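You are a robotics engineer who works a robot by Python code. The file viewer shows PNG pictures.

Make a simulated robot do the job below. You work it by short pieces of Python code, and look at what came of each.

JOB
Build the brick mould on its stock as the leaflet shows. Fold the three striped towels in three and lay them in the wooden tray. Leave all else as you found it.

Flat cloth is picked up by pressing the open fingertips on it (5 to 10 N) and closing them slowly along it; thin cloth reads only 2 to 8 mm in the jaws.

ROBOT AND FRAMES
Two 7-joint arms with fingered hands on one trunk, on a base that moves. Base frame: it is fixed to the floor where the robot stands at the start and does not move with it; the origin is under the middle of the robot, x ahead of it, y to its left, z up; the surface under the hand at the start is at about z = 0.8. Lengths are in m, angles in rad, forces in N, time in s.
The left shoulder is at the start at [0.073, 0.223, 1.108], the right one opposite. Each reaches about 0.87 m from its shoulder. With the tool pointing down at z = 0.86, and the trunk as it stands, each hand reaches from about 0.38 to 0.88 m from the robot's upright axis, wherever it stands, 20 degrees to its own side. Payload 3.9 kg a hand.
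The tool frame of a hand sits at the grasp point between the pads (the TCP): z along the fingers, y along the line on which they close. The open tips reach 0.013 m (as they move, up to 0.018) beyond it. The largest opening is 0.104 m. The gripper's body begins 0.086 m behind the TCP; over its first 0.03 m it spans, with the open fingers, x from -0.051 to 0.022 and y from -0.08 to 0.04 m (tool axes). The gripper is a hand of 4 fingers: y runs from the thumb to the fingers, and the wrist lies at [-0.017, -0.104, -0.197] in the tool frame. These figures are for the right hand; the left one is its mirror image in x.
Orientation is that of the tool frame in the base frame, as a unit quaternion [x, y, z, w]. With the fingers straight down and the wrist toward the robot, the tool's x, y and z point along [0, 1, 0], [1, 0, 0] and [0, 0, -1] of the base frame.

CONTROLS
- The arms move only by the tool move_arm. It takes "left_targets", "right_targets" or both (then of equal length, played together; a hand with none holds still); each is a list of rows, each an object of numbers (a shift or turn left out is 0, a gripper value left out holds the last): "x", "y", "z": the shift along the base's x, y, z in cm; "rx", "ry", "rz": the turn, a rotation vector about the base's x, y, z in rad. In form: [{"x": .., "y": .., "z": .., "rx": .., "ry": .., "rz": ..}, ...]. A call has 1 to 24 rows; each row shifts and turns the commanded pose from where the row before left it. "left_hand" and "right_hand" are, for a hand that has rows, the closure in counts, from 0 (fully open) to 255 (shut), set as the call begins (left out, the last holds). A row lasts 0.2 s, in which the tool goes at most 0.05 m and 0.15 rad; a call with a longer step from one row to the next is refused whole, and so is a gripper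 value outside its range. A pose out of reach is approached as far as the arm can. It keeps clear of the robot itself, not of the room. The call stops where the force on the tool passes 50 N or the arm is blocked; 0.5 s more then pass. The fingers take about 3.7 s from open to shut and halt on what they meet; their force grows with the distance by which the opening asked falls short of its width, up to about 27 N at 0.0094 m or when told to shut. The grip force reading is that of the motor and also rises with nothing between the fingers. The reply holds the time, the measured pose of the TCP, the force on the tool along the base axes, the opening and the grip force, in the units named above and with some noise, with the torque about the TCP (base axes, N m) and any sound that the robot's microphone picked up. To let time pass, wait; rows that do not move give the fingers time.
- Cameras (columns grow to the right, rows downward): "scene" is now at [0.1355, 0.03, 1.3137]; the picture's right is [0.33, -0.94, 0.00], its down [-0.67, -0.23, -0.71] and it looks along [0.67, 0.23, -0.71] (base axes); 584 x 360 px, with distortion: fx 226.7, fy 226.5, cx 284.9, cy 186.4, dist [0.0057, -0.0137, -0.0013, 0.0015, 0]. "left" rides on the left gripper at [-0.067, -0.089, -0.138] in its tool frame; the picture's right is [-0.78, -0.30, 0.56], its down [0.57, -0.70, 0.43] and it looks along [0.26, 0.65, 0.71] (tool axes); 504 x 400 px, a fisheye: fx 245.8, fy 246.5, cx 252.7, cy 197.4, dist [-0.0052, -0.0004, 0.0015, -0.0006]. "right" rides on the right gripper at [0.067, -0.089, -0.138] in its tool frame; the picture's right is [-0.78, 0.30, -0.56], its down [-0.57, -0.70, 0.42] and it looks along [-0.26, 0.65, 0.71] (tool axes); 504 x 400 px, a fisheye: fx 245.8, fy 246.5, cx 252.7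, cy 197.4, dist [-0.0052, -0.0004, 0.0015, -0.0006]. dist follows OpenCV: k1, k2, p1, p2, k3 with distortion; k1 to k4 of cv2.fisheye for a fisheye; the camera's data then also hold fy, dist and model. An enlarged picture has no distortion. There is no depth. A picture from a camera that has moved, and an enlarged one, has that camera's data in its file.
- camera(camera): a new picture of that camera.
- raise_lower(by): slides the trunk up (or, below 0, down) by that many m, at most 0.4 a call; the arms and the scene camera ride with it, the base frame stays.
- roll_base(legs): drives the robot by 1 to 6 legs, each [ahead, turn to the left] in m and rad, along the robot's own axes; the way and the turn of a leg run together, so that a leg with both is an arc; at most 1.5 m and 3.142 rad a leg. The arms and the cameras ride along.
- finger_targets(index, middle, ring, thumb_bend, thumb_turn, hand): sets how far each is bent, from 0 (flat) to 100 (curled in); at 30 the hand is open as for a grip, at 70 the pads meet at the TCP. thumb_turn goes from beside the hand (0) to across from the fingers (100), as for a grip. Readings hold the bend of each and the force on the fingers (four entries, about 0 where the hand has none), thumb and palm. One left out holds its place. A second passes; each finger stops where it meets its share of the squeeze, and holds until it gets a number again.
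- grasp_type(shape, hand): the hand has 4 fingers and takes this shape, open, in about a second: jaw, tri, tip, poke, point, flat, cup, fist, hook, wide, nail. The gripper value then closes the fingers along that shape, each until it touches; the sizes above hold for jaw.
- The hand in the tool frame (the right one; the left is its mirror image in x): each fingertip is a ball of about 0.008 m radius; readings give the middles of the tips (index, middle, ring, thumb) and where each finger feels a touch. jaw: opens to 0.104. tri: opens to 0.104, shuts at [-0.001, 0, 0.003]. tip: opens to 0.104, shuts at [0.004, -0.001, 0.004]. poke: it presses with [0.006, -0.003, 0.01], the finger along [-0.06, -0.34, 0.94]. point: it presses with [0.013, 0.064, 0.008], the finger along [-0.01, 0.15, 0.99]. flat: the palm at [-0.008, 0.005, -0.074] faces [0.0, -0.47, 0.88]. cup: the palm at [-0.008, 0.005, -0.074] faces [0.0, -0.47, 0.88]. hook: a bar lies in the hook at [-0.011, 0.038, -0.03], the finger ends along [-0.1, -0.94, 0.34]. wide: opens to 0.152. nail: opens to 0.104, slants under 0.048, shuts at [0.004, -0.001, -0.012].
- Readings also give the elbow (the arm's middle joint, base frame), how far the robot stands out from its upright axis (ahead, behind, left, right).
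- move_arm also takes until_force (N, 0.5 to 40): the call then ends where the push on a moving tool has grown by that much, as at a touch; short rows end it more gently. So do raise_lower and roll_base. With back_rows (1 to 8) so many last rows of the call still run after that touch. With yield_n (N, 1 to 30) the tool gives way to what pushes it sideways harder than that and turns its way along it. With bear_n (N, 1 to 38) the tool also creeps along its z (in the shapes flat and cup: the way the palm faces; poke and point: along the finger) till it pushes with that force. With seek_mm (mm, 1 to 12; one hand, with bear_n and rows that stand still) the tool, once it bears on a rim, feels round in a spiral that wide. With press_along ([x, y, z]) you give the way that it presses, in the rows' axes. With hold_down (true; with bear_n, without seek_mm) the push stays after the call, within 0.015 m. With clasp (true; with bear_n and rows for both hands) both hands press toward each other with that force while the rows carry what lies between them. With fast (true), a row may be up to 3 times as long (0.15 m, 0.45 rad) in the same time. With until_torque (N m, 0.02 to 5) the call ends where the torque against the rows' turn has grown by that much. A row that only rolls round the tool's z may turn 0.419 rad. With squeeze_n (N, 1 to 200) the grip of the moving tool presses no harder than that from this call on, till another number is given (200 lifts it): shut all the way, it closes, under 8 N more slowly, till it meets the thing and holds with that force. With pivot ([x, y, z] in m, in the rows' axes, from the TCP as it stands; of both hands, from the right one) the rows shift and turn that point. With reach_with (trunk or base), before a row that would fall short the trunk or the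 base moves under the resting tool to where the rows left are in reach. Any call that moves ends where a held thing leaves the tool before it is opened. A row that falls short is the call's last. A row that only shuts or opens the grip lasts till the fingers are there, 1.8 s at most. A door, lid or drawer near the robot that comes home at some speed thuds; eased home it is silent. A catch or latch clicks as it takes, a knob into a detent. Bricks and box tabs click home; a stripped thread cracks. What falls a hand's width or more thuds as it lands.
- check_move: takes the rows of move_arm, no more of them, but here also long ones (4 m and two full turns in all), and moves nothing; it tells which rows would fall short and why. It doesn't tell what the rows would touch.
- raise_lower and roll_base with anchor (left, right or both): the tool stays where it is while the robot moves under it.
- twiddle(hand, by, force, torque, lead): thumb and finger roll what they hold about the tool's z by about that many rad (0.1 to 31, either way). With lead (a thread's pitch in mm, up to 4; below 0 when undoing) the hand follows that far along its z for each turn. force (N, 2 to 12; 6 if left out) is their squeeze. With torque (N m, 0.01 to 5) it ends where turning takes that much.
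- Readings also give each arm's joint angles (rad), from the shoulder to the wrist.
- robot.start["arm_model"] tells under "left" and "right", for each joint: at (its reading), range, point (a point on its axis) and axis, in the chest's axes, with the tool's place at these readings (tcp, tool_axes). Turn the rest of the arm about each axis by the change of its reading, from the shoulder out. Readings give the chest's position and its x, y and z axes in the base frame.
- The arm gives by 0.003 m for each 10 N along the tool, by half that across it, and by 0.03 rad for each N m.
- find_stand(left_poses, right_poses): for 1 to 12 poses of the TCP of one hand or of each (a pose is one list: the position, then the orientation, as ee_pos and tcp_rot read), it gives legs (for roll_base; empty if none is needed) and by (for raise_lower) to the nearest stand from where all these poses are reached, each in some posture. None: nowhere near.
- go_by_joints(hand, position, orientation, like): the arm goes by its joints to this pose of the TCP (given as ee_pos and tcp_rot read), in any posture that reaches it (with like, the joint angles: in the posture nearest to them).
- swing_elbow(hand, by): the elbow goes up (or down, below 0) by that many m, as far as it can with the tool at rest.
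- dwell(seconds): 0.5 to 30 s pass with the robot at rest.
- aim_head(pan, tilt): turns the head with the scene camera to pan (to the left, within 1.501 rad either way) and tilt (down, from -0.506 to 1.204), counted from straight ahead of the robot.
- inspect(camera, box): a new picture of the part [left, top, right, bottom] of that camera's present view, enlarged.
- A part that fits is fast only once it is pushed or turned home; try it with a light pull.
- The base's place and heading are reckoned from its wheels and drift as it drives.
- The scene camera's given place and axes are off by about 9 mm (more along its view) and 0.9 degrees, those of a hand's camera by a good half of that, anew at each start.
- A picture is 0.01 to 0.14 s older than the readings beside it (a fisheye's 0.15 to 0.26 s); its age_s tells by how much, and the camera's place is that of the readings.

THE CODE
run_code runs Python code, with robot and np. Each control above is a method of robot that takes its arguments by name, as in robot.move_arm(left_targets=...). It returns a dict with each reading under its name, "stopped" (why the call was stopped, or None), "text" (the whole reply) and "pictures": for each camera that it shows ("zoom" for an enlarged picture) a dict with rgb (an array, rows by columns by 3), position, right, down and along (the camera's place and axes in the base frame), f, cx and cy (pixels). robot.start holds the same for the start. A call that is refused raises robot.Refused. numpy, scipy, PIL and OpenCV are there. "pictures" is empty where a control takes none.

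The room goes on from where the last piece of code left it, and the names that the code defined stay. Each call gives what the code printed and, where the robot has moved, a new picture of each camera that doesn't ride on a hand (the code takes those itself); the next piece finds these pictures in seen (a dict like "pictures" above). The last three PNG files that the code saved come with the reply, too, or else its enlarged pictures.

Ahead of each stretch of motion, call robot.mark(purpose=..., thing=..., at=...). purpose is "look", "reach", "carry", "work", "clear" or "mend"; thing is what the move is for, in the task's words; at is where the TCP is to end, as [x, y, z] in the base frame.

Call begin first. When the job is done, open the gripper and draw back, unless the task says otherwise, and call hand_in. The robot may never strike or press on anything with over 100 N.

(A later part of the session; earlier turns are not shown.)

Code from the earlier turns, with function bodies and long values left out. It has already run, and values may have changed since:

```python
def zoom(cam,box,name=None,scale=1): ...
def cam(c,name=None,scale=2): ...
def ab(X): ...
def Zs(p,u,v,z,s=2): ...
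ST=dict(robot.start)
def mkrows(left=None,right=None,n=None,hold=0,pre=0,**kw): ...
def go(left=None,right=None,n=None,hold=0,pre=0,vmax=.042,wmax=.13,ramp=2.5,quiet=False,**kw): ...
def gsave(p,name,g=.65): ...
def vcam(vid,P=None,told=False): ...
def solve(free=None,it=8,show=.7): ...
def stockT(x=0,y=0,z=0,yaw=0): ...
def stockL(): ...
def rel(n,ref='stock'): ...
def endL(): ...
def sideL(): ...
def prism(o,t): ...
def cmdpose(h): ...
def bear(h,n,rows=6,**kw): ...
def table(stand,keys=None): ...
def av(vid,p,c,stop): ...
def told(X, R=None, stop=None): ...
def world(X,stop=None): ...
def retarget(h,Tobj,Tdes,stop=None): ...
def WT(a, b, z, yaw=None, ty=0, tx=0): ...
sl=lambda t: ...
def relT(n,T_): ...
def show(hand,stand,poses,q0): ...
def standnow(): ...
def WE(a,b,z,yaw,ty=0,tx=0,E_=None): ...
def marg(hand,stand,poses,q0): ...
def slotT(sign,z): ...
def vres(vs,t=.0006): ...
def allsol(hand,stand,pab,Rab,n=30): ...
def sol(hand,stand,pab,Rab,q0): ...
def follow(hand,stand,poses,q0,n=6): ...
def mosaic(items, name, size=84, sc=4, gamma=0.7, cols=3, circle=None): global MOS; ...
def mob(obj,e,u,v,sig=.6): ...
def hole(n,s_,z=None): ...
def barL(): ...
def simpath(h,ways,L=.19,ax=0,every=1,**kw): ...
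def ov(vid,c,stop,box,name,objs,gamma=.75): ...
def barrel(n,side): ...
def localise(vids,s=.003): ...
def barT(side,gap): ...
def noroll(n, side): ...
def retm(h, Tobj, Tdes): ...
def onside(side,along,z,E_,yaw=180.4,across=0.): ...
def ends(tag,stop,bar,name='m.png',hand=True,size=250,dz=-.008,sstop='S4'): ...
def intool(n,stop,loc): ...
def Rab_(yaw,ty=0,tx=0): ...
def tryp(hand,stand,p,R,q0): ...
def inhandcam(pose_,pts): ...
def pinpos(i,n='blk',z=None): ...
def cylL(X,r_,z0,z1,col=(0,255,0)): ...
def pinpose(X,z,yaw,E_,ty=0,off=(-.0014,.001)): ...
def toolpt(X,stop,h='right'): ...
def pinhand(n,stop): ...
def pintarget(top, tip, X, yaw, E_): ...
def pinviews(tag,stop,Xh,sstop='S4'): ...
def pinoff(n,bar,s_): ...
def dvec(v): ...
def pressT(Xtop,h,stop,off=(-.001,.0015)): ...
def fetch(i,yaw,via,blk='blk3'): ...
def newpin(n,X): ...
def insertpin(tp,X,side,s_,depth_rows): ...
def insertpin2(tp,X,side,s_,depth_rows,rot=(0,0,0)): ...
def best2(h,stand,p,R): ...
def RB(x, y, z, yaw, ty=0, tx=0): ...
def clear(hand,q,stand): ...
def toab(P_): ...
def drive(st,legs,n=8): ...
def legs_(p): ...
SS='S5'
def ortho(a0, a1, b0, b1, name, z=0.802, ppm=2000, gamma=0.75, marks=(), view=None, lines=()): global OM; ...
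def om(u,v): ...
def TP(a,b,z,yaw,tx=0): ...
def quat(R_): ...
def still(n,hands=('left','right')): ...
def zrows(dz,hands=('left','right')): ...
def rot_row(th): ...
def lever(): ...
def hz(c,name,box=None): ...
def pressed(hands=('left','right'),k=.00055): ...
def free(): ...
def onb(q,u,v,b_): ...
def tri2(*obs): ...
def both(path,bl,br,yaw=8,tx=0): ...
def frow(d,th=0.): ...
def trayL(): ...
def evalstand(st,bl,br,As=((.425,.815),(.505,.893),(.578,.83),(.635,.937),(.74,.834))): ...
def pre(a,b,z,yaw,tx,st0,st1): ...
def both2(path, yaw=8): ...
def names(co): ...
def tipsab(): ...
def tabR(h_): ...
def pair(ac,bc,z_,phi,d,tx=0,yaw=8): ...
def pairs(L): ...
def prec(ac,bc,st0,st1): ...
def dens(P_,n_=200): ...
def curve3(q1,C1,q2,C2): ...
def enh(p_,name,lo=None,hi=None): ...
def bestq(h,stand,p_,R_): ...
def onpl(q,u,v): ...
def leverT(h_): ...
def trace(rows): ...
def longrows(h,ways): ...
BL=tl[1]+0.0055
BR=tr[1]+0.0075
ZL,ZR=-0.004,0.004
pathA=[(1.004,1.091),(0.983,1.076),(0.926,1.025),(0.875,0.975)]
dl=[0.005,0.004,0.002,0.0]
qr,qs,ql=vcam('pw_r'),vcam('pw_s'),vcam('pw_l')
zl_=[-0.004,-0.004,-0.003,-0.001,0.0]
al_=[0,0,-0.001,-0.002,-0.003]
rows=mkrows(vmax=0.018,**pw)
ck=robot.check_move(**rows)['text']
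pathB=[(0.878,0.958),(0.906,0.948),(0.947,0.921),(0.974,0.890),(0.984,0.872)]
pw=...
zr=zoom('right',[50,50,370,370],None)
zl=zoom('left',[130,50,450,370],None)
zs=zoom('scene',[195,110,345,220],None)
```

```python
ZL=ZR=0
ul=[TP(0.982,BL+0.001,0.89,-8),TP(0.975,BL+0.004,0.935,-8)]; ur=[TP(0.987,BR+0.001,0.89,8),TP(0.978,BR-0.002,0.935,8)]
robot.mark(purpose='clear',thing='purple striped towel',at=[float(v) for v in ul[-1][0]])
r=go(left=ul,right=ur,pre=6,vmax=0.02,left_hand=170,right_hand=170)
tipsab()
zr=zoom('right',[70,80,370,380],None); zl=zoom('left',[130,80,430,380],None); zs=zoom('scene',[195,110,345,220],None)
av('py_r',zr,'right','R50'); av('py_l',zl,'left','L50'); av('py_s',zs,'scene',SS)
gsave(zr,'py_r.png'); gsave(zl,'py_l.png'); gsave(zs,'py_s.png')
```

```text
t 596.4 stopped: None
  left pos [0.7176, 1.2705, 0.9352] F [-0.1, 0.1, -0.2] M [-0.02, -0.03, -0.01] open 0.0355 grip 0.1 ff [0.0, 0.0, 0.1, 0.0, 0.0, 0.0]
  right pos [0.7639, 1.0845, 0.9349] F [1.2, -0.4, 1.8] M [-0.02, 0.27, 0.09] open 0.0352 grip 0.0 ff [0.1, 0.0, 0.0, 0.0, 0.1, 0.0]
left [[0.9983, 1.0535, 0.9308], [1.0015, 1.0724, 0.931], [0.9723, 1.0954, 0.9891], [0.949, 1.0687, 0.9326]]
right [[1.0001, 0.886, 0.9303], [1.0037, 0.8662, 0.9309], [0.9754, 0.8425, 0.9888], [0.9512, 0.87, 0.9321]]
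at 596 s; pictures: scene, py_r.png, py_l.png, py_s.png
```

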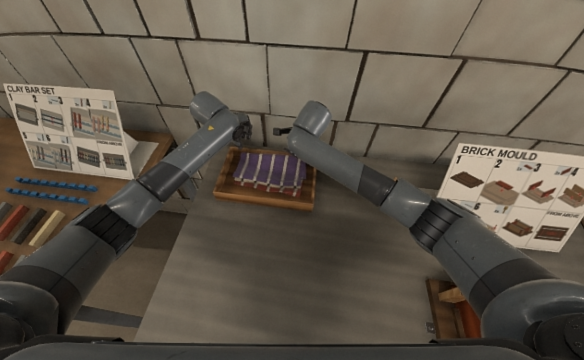

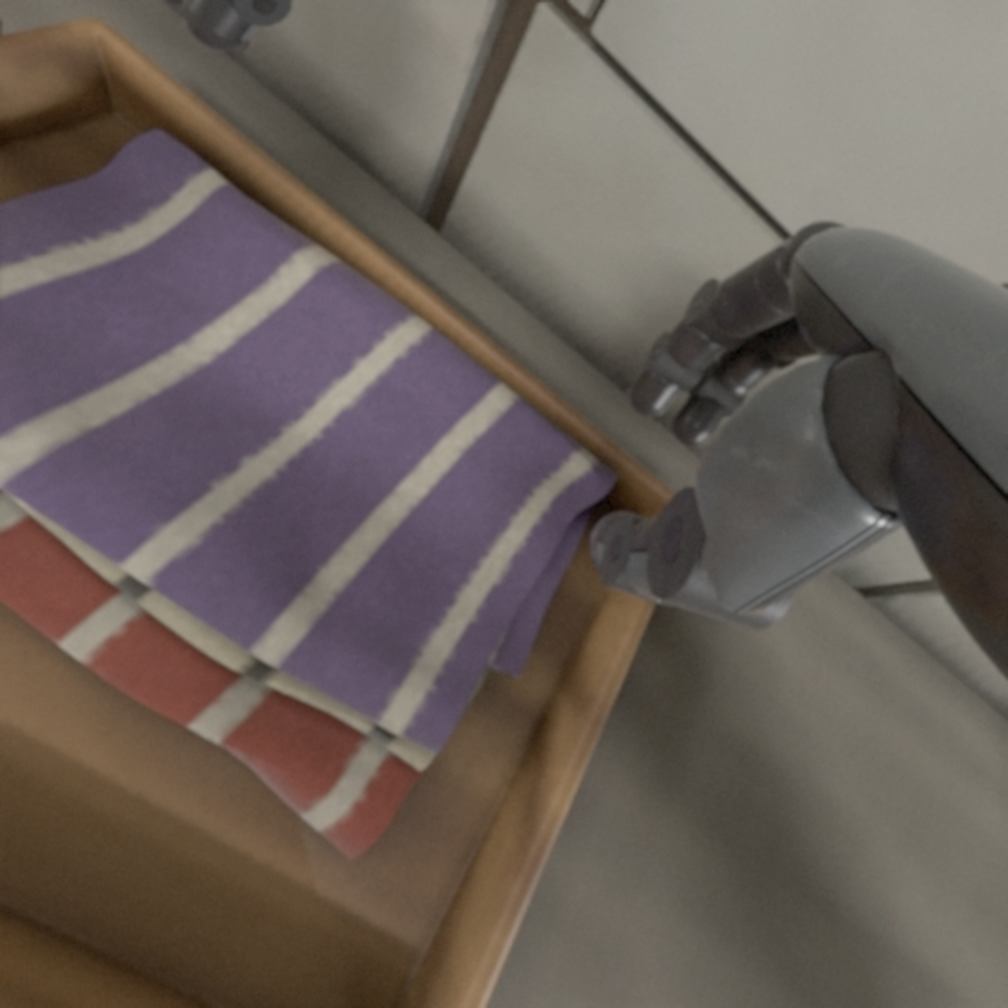

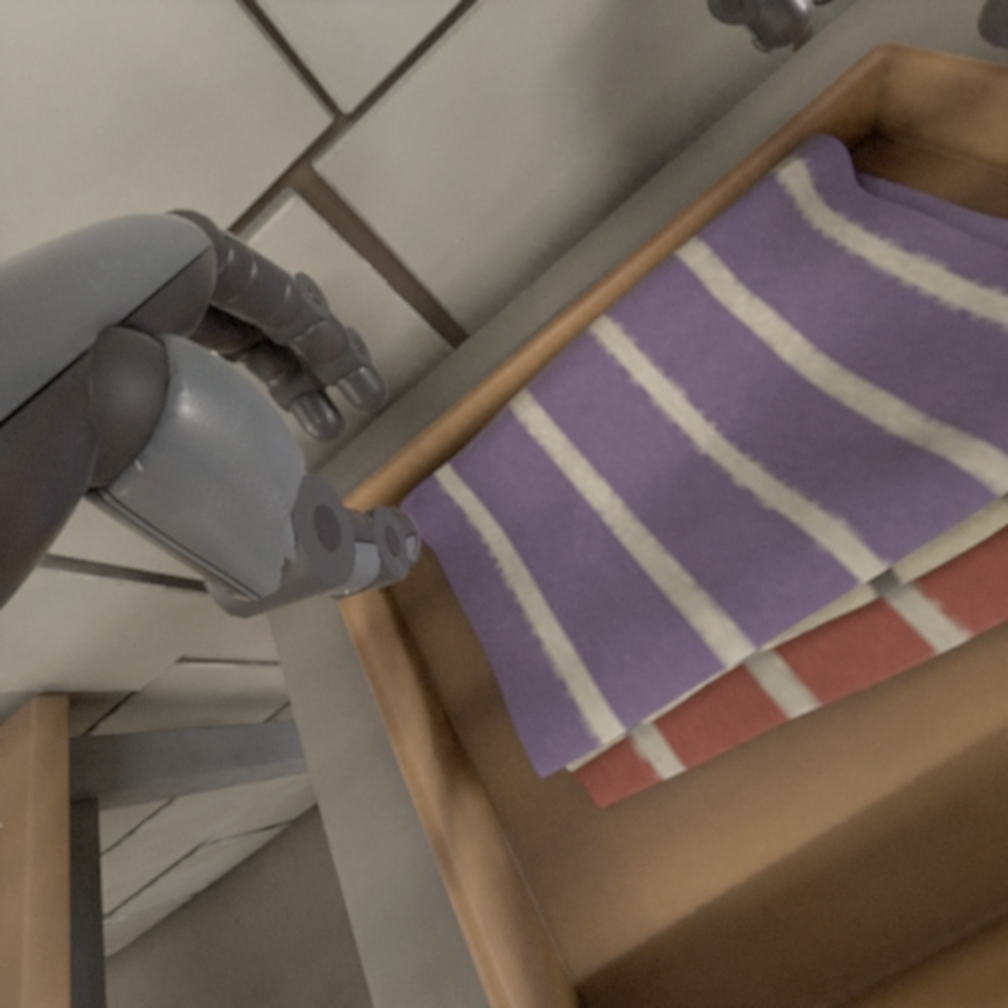

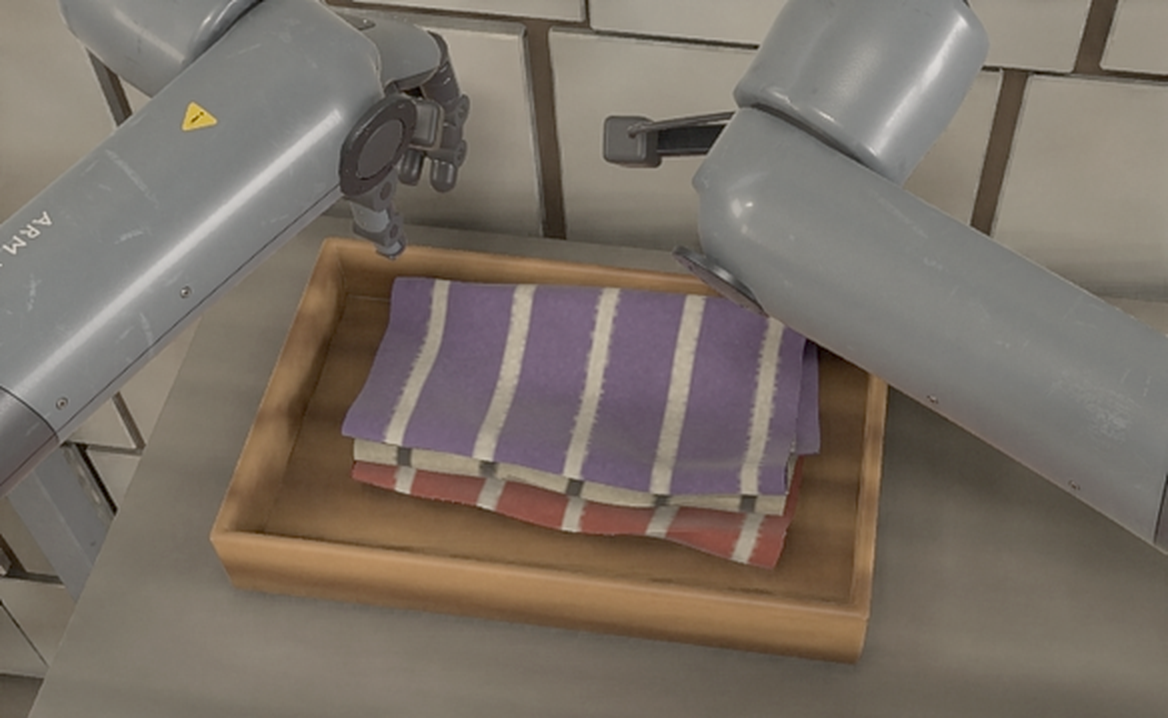

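```python
qr,qs,ql=vcam('py_r'),vcam('py_s'),vcam('py_l')
for nm,s_,l_,r_ in (('far s1',(441,281),(440,467),(218,175)),('far s2',(526,285),(516,397),(322,252)),('far s3',(611,289),(597,320),(422,320)),('far s4',(696,296),(686,243),(508,388))):
    print(nm,tri2((qs,*s_),(ql,*l_),(qr,*r_)))
print('far s5',tri2((ql,788,168),(qr,590,455)),'far R corner',tri2((ql,830,137),(qr,616,478)),'far L corner',tri2((qs,396,278),(qr,155,130)))
print('near s3',tri2((qs,572,478),(ql,877,575),(qr,137,575)),'near s5',tri2((qs,749,494),(qr,392,730)),'near s1',tri2((qs,392,443),(ql,613,738)))
print('near L corner',tri2((qs,342,435),(ql,541,778)),'near R corner',tri2((qs,785,494),(qr,437,753)),'flap corner',tri2((qs,820,453),(qr,520,676)))
bl_=[TP(0.90,1.085,0.99,-8),TP(0.80,1.10,1.02,-8)]; br_=[TP(0.90,0.80,0.985,14),TP(0.83,0.70,1.0,20)]
rows=mkrows(left=bl_,right=br_,vmax=0.035); print(robot.check_move(**rows)['text'].split('\n')[0])
simpath('left',bl_,L=0.0,every=3); simpath('right',br_,L=0.0,every=3)
```

```text
far s1 (array([1.0065, 1.0699, 0.845 ]), np.float64(0.0028))
far s2 (array([1.006 , 1.0192, 0.851 ]), np.float64(0.002))
far s3 (array([1.0089, 0.9703, 0.8538]), np.float64(0.002))
far s4 (array([1.0103, 0.922 , 0.854 ]), np.float64(0.0016))
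far s5 (array([1.0097, 0.8738, 0.8541]), np.float64(0.0017)) far R corner (array([1.0068, 0.858 , 0.8576]), np.float64(0.002)) far L corner (array([1.0069, 1.1002, 0.8409]), np.float64(0.0004))
near s3 (array([0.888 , 0.9702, 0.8319]), np.float64(0.002)) near s5 (array([0.8911, 0.8748, 0.8316]), np.float64(0.0003)) near s1 (array([0.889 , 1.0689, 0.8398]), np.float64(0.002))
near L corner (array([0.8909, 1.0985, 0.8384]), np.float64(0.0014)) near R corner (array([0.8927, 0.8561, 0.8331]), np.float64(0.0003)) flap corner (array([0.9274, 0.8405, 0.8268]), np.float64(0.0005))
every row is in reach
rows 7
[0.966 1.067 0.944] leaf 0.612 m 0.94 [0.534 0.068 0.156] e 0.000 [ 0.69  0.54 -0.67  1.42  0.58 -1.06  0.43]
[0.877 1.09  0.999] leaf 0.628 m 0.60 [0.577 0.156 0.212] e 0.000 [ 0.54  0.86 -0.65  1.91  0.67 -1.18  0.6 ]
[0.8  1.1  1.02] leaf 0.644 m 0.29 [0.613 0.234 0.232] e 0.000 [ 0.38  1.14 -0.61  2.23  0.72 -1.15  0.74]
rows 8
[0.969 0.867 0.942] leaf 0.416 m 0.79 [0.235 0.064 0.154] e 0.000 [ 0.77  0.46 -0.9   1.46  0.35 -1.22  1.01]
[0.899 0.798 0.985] leaf 0.337 m 0.55 [0.236 0.133 0.198] e 0.000 [ 0.64  0.83 -0.89  1.96  0.48 -1.28  1.03]
[0.836 0.711 1.   ] leaf 0.254 m 0.22 [0.214 0.193 0.212] e 0.000 [ 0.4   1.23 -0.76  2.29  0.6  -1.1   0.98]
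[0.83 0.7  1.  ] leaf 0.244 m 0.20 [0.206 0.199 0.212] e 0.000 [ 0.36  1.28 -0.72  2.32  0.61 -1.07  0.97]
at 596 s; pictures: scene
```

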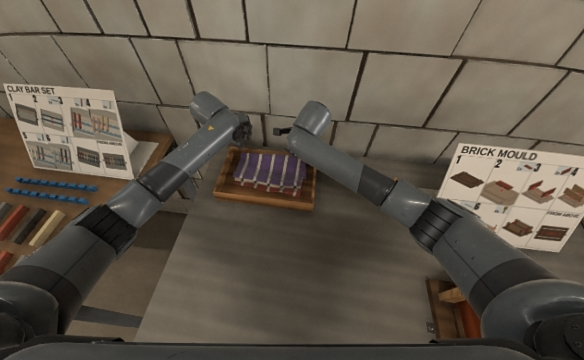

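```python
bl_=[TP(0.91,1.09,0.995,-8),TP(0.83,1.11,1.03,-8)]; br_=[TP(0.93,0.80,0.985,14),TP(0.88,0.70,1.01,20)]
robot.mark(purpose='clear',thing='towels in the wooden tray',at=[float(v) for v in br_[-1][0]])
r=go(left=bl_,right=br_,vmax=0.03,hold=2,left_hand=0,right_hand=0)
zr=zoom('right',[40,60,260,280],None); zs=zoom('scene',[200,130,330,220],None)
av('pz_r',zr,'right','R50'); av('pz_s',zs,'scene',SS)
gsave(zr,'pz_r.png'); gsave(zs,'pz_s.png')
ortho(0.78,1.06,0.78,1.17,'pz_o.png',z=0.84)
```

```text
t 599.0 stopped: None
  left pos [0.5664, 1.2817, 1.0301] F [-0.2, -0.2, -0.2] M [0.02, -0.05, 0.01] open 0.1029 grip 0.1 ff [0.0, 0.0, 0.0, 0.0, 0.0, 0.0]
  right pos [0.7086, 0.8941, 1.0096] F [0.8, 0.0, 1.3] M [-0.07, 0.17, 0.05] open 0.1032 grip 0.1 ff [0.1, 0.0, 0.1, 0.0, 0.0, 0.0]
  > left_mean force: [-0.22, -0.06, -0.22]
  > right_mean force: [0.82, -0.12, 1.37]
at 599 s; pictures: scene, pz_r.png, pz_s.png, pz_o.png
```

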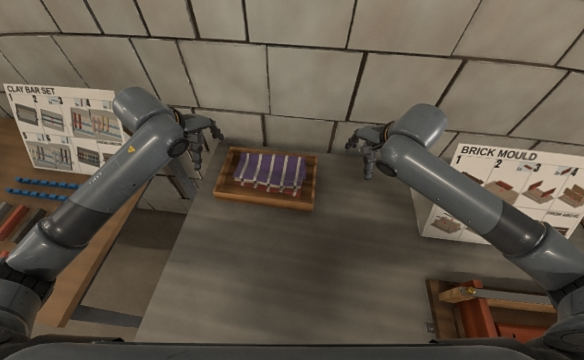

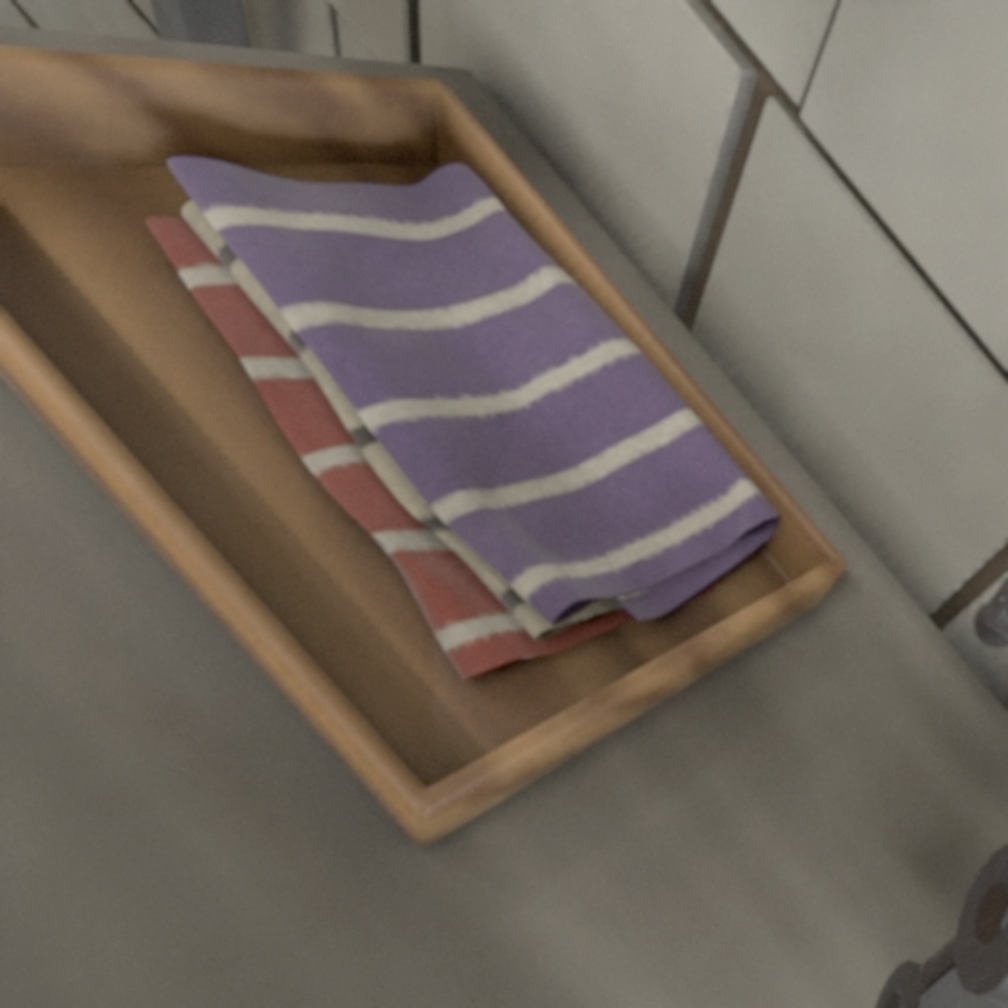

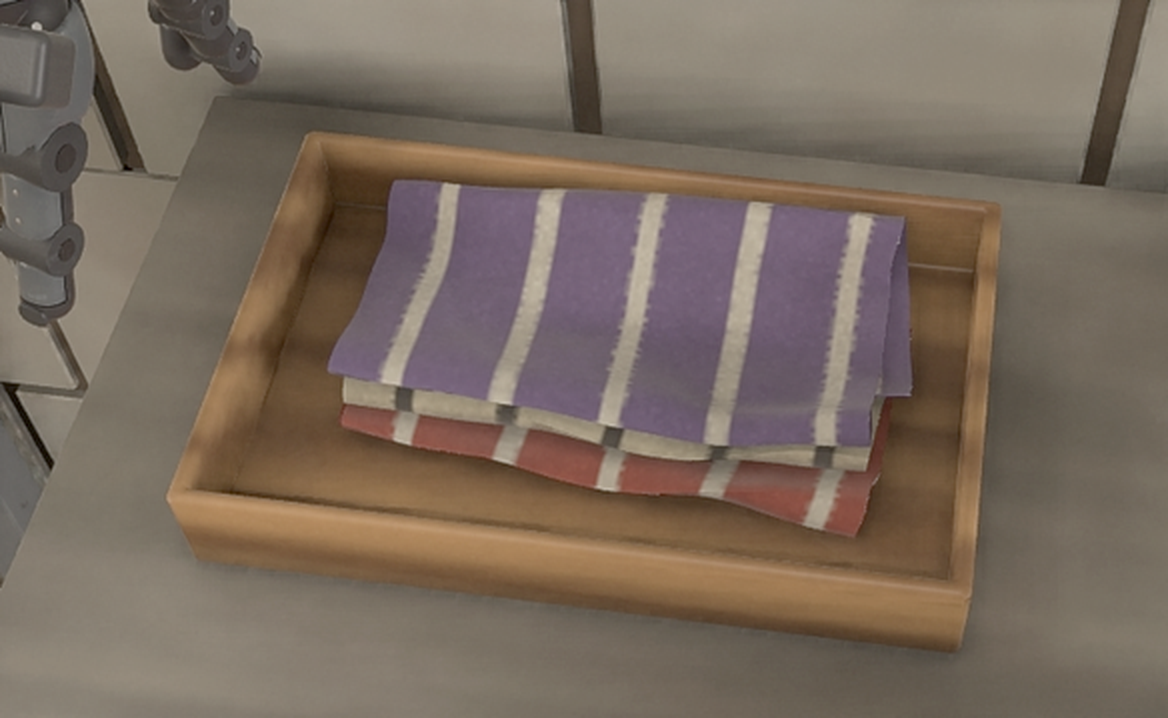

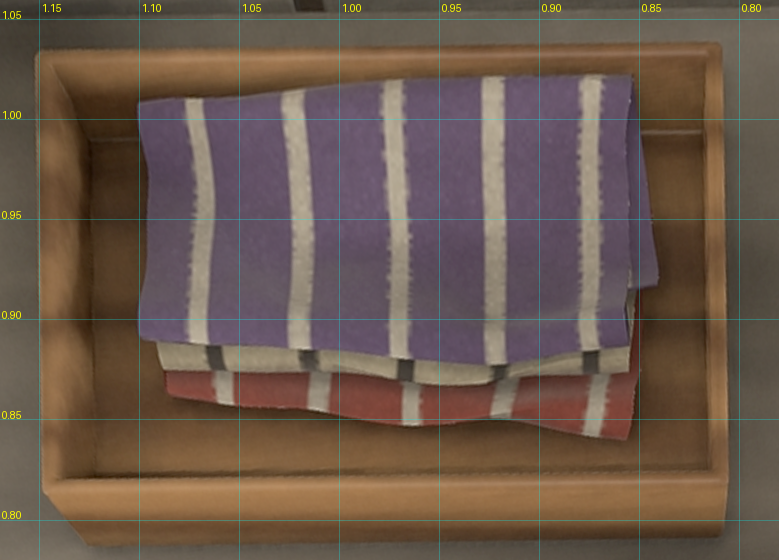

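```python
pr=cam('right','fin_r.png')
zs=zoom('scene',[400,130,584,345],None); gsave(zs,'fin_s.png')
zr=zoom('right',[130,250,380,400],None); gsave(zr,'fin_r2.png')
```

```text
at 599 s; pictures: fin_r.png, fin_s.png, fin_r2.png
```

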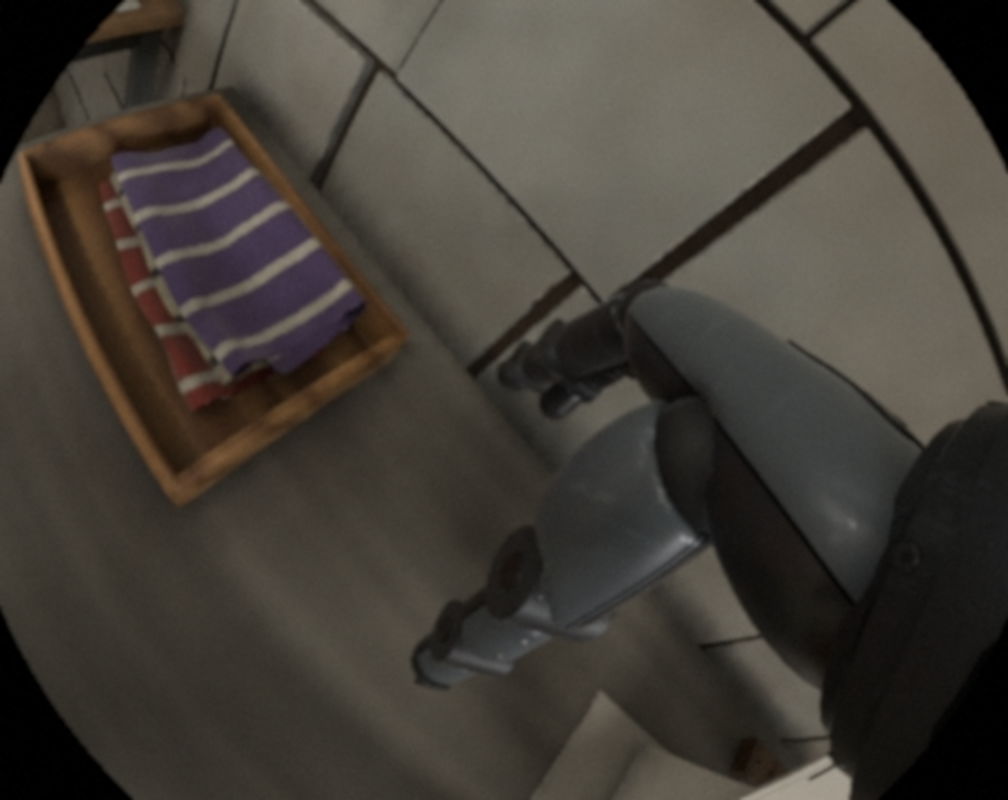

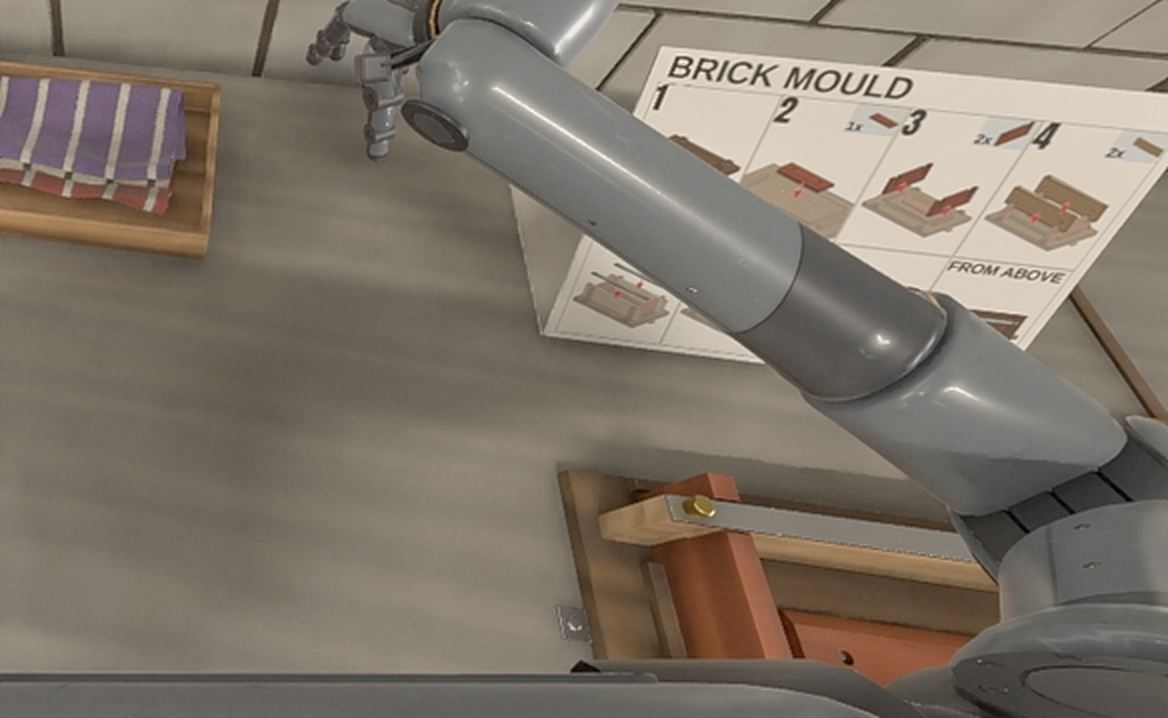

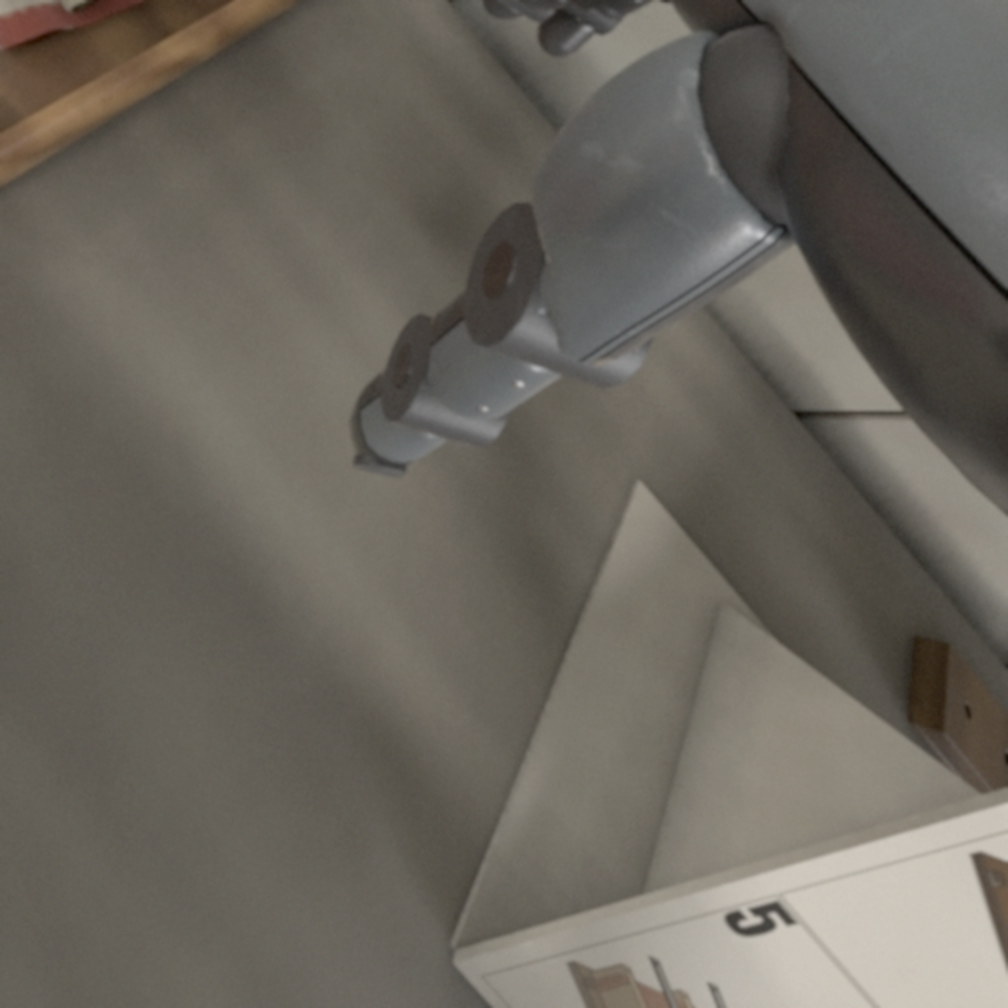

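```python
av('fin_s',zs,'scene',SS); qs=vcam('fin_s')
print('leaflet near-left foot',np.round(ab(Zs(qs,541,335,0.801)),3),'pin',np.round(ab(Zs(qs,701,506,0.929)),3),'stock far-left corner',np.round(ab(Zs(qs,560,471,0.82)),3))
q0=vcam('pj_s'); print('earlier: leaflet foot',np.round(ab(Zs(q0,773,535,0.801)),3),'pin',np.round(ab(Zs(q0,958,641,0.929)),3),'stock',np.round(ab(Zs(q0,838,667,0.82)),3))
print('elbows',ab(world(np.array(ST['left_elbow']))),ab(world(np.array(ST['right_elbow']))))
```

```text
leaflet near-left foot [0.779 0.459 0.801] pin [0.596 0.44  0.929] stock far-left corner [0.639 0.477 0.82 ]
earlier: leaflet foot [0.78  0.457 0.801] pin [0.595 0.438 0.929] stock [0.641 0.473 0.82 ]
elbows [0.4244 1.2738 1.1132] [0.5406 0.4073 1.142 ]
at 599 s; pictures: none, as the robot has not moved
```

Request:
hand_in()

```text
Handed in.
```

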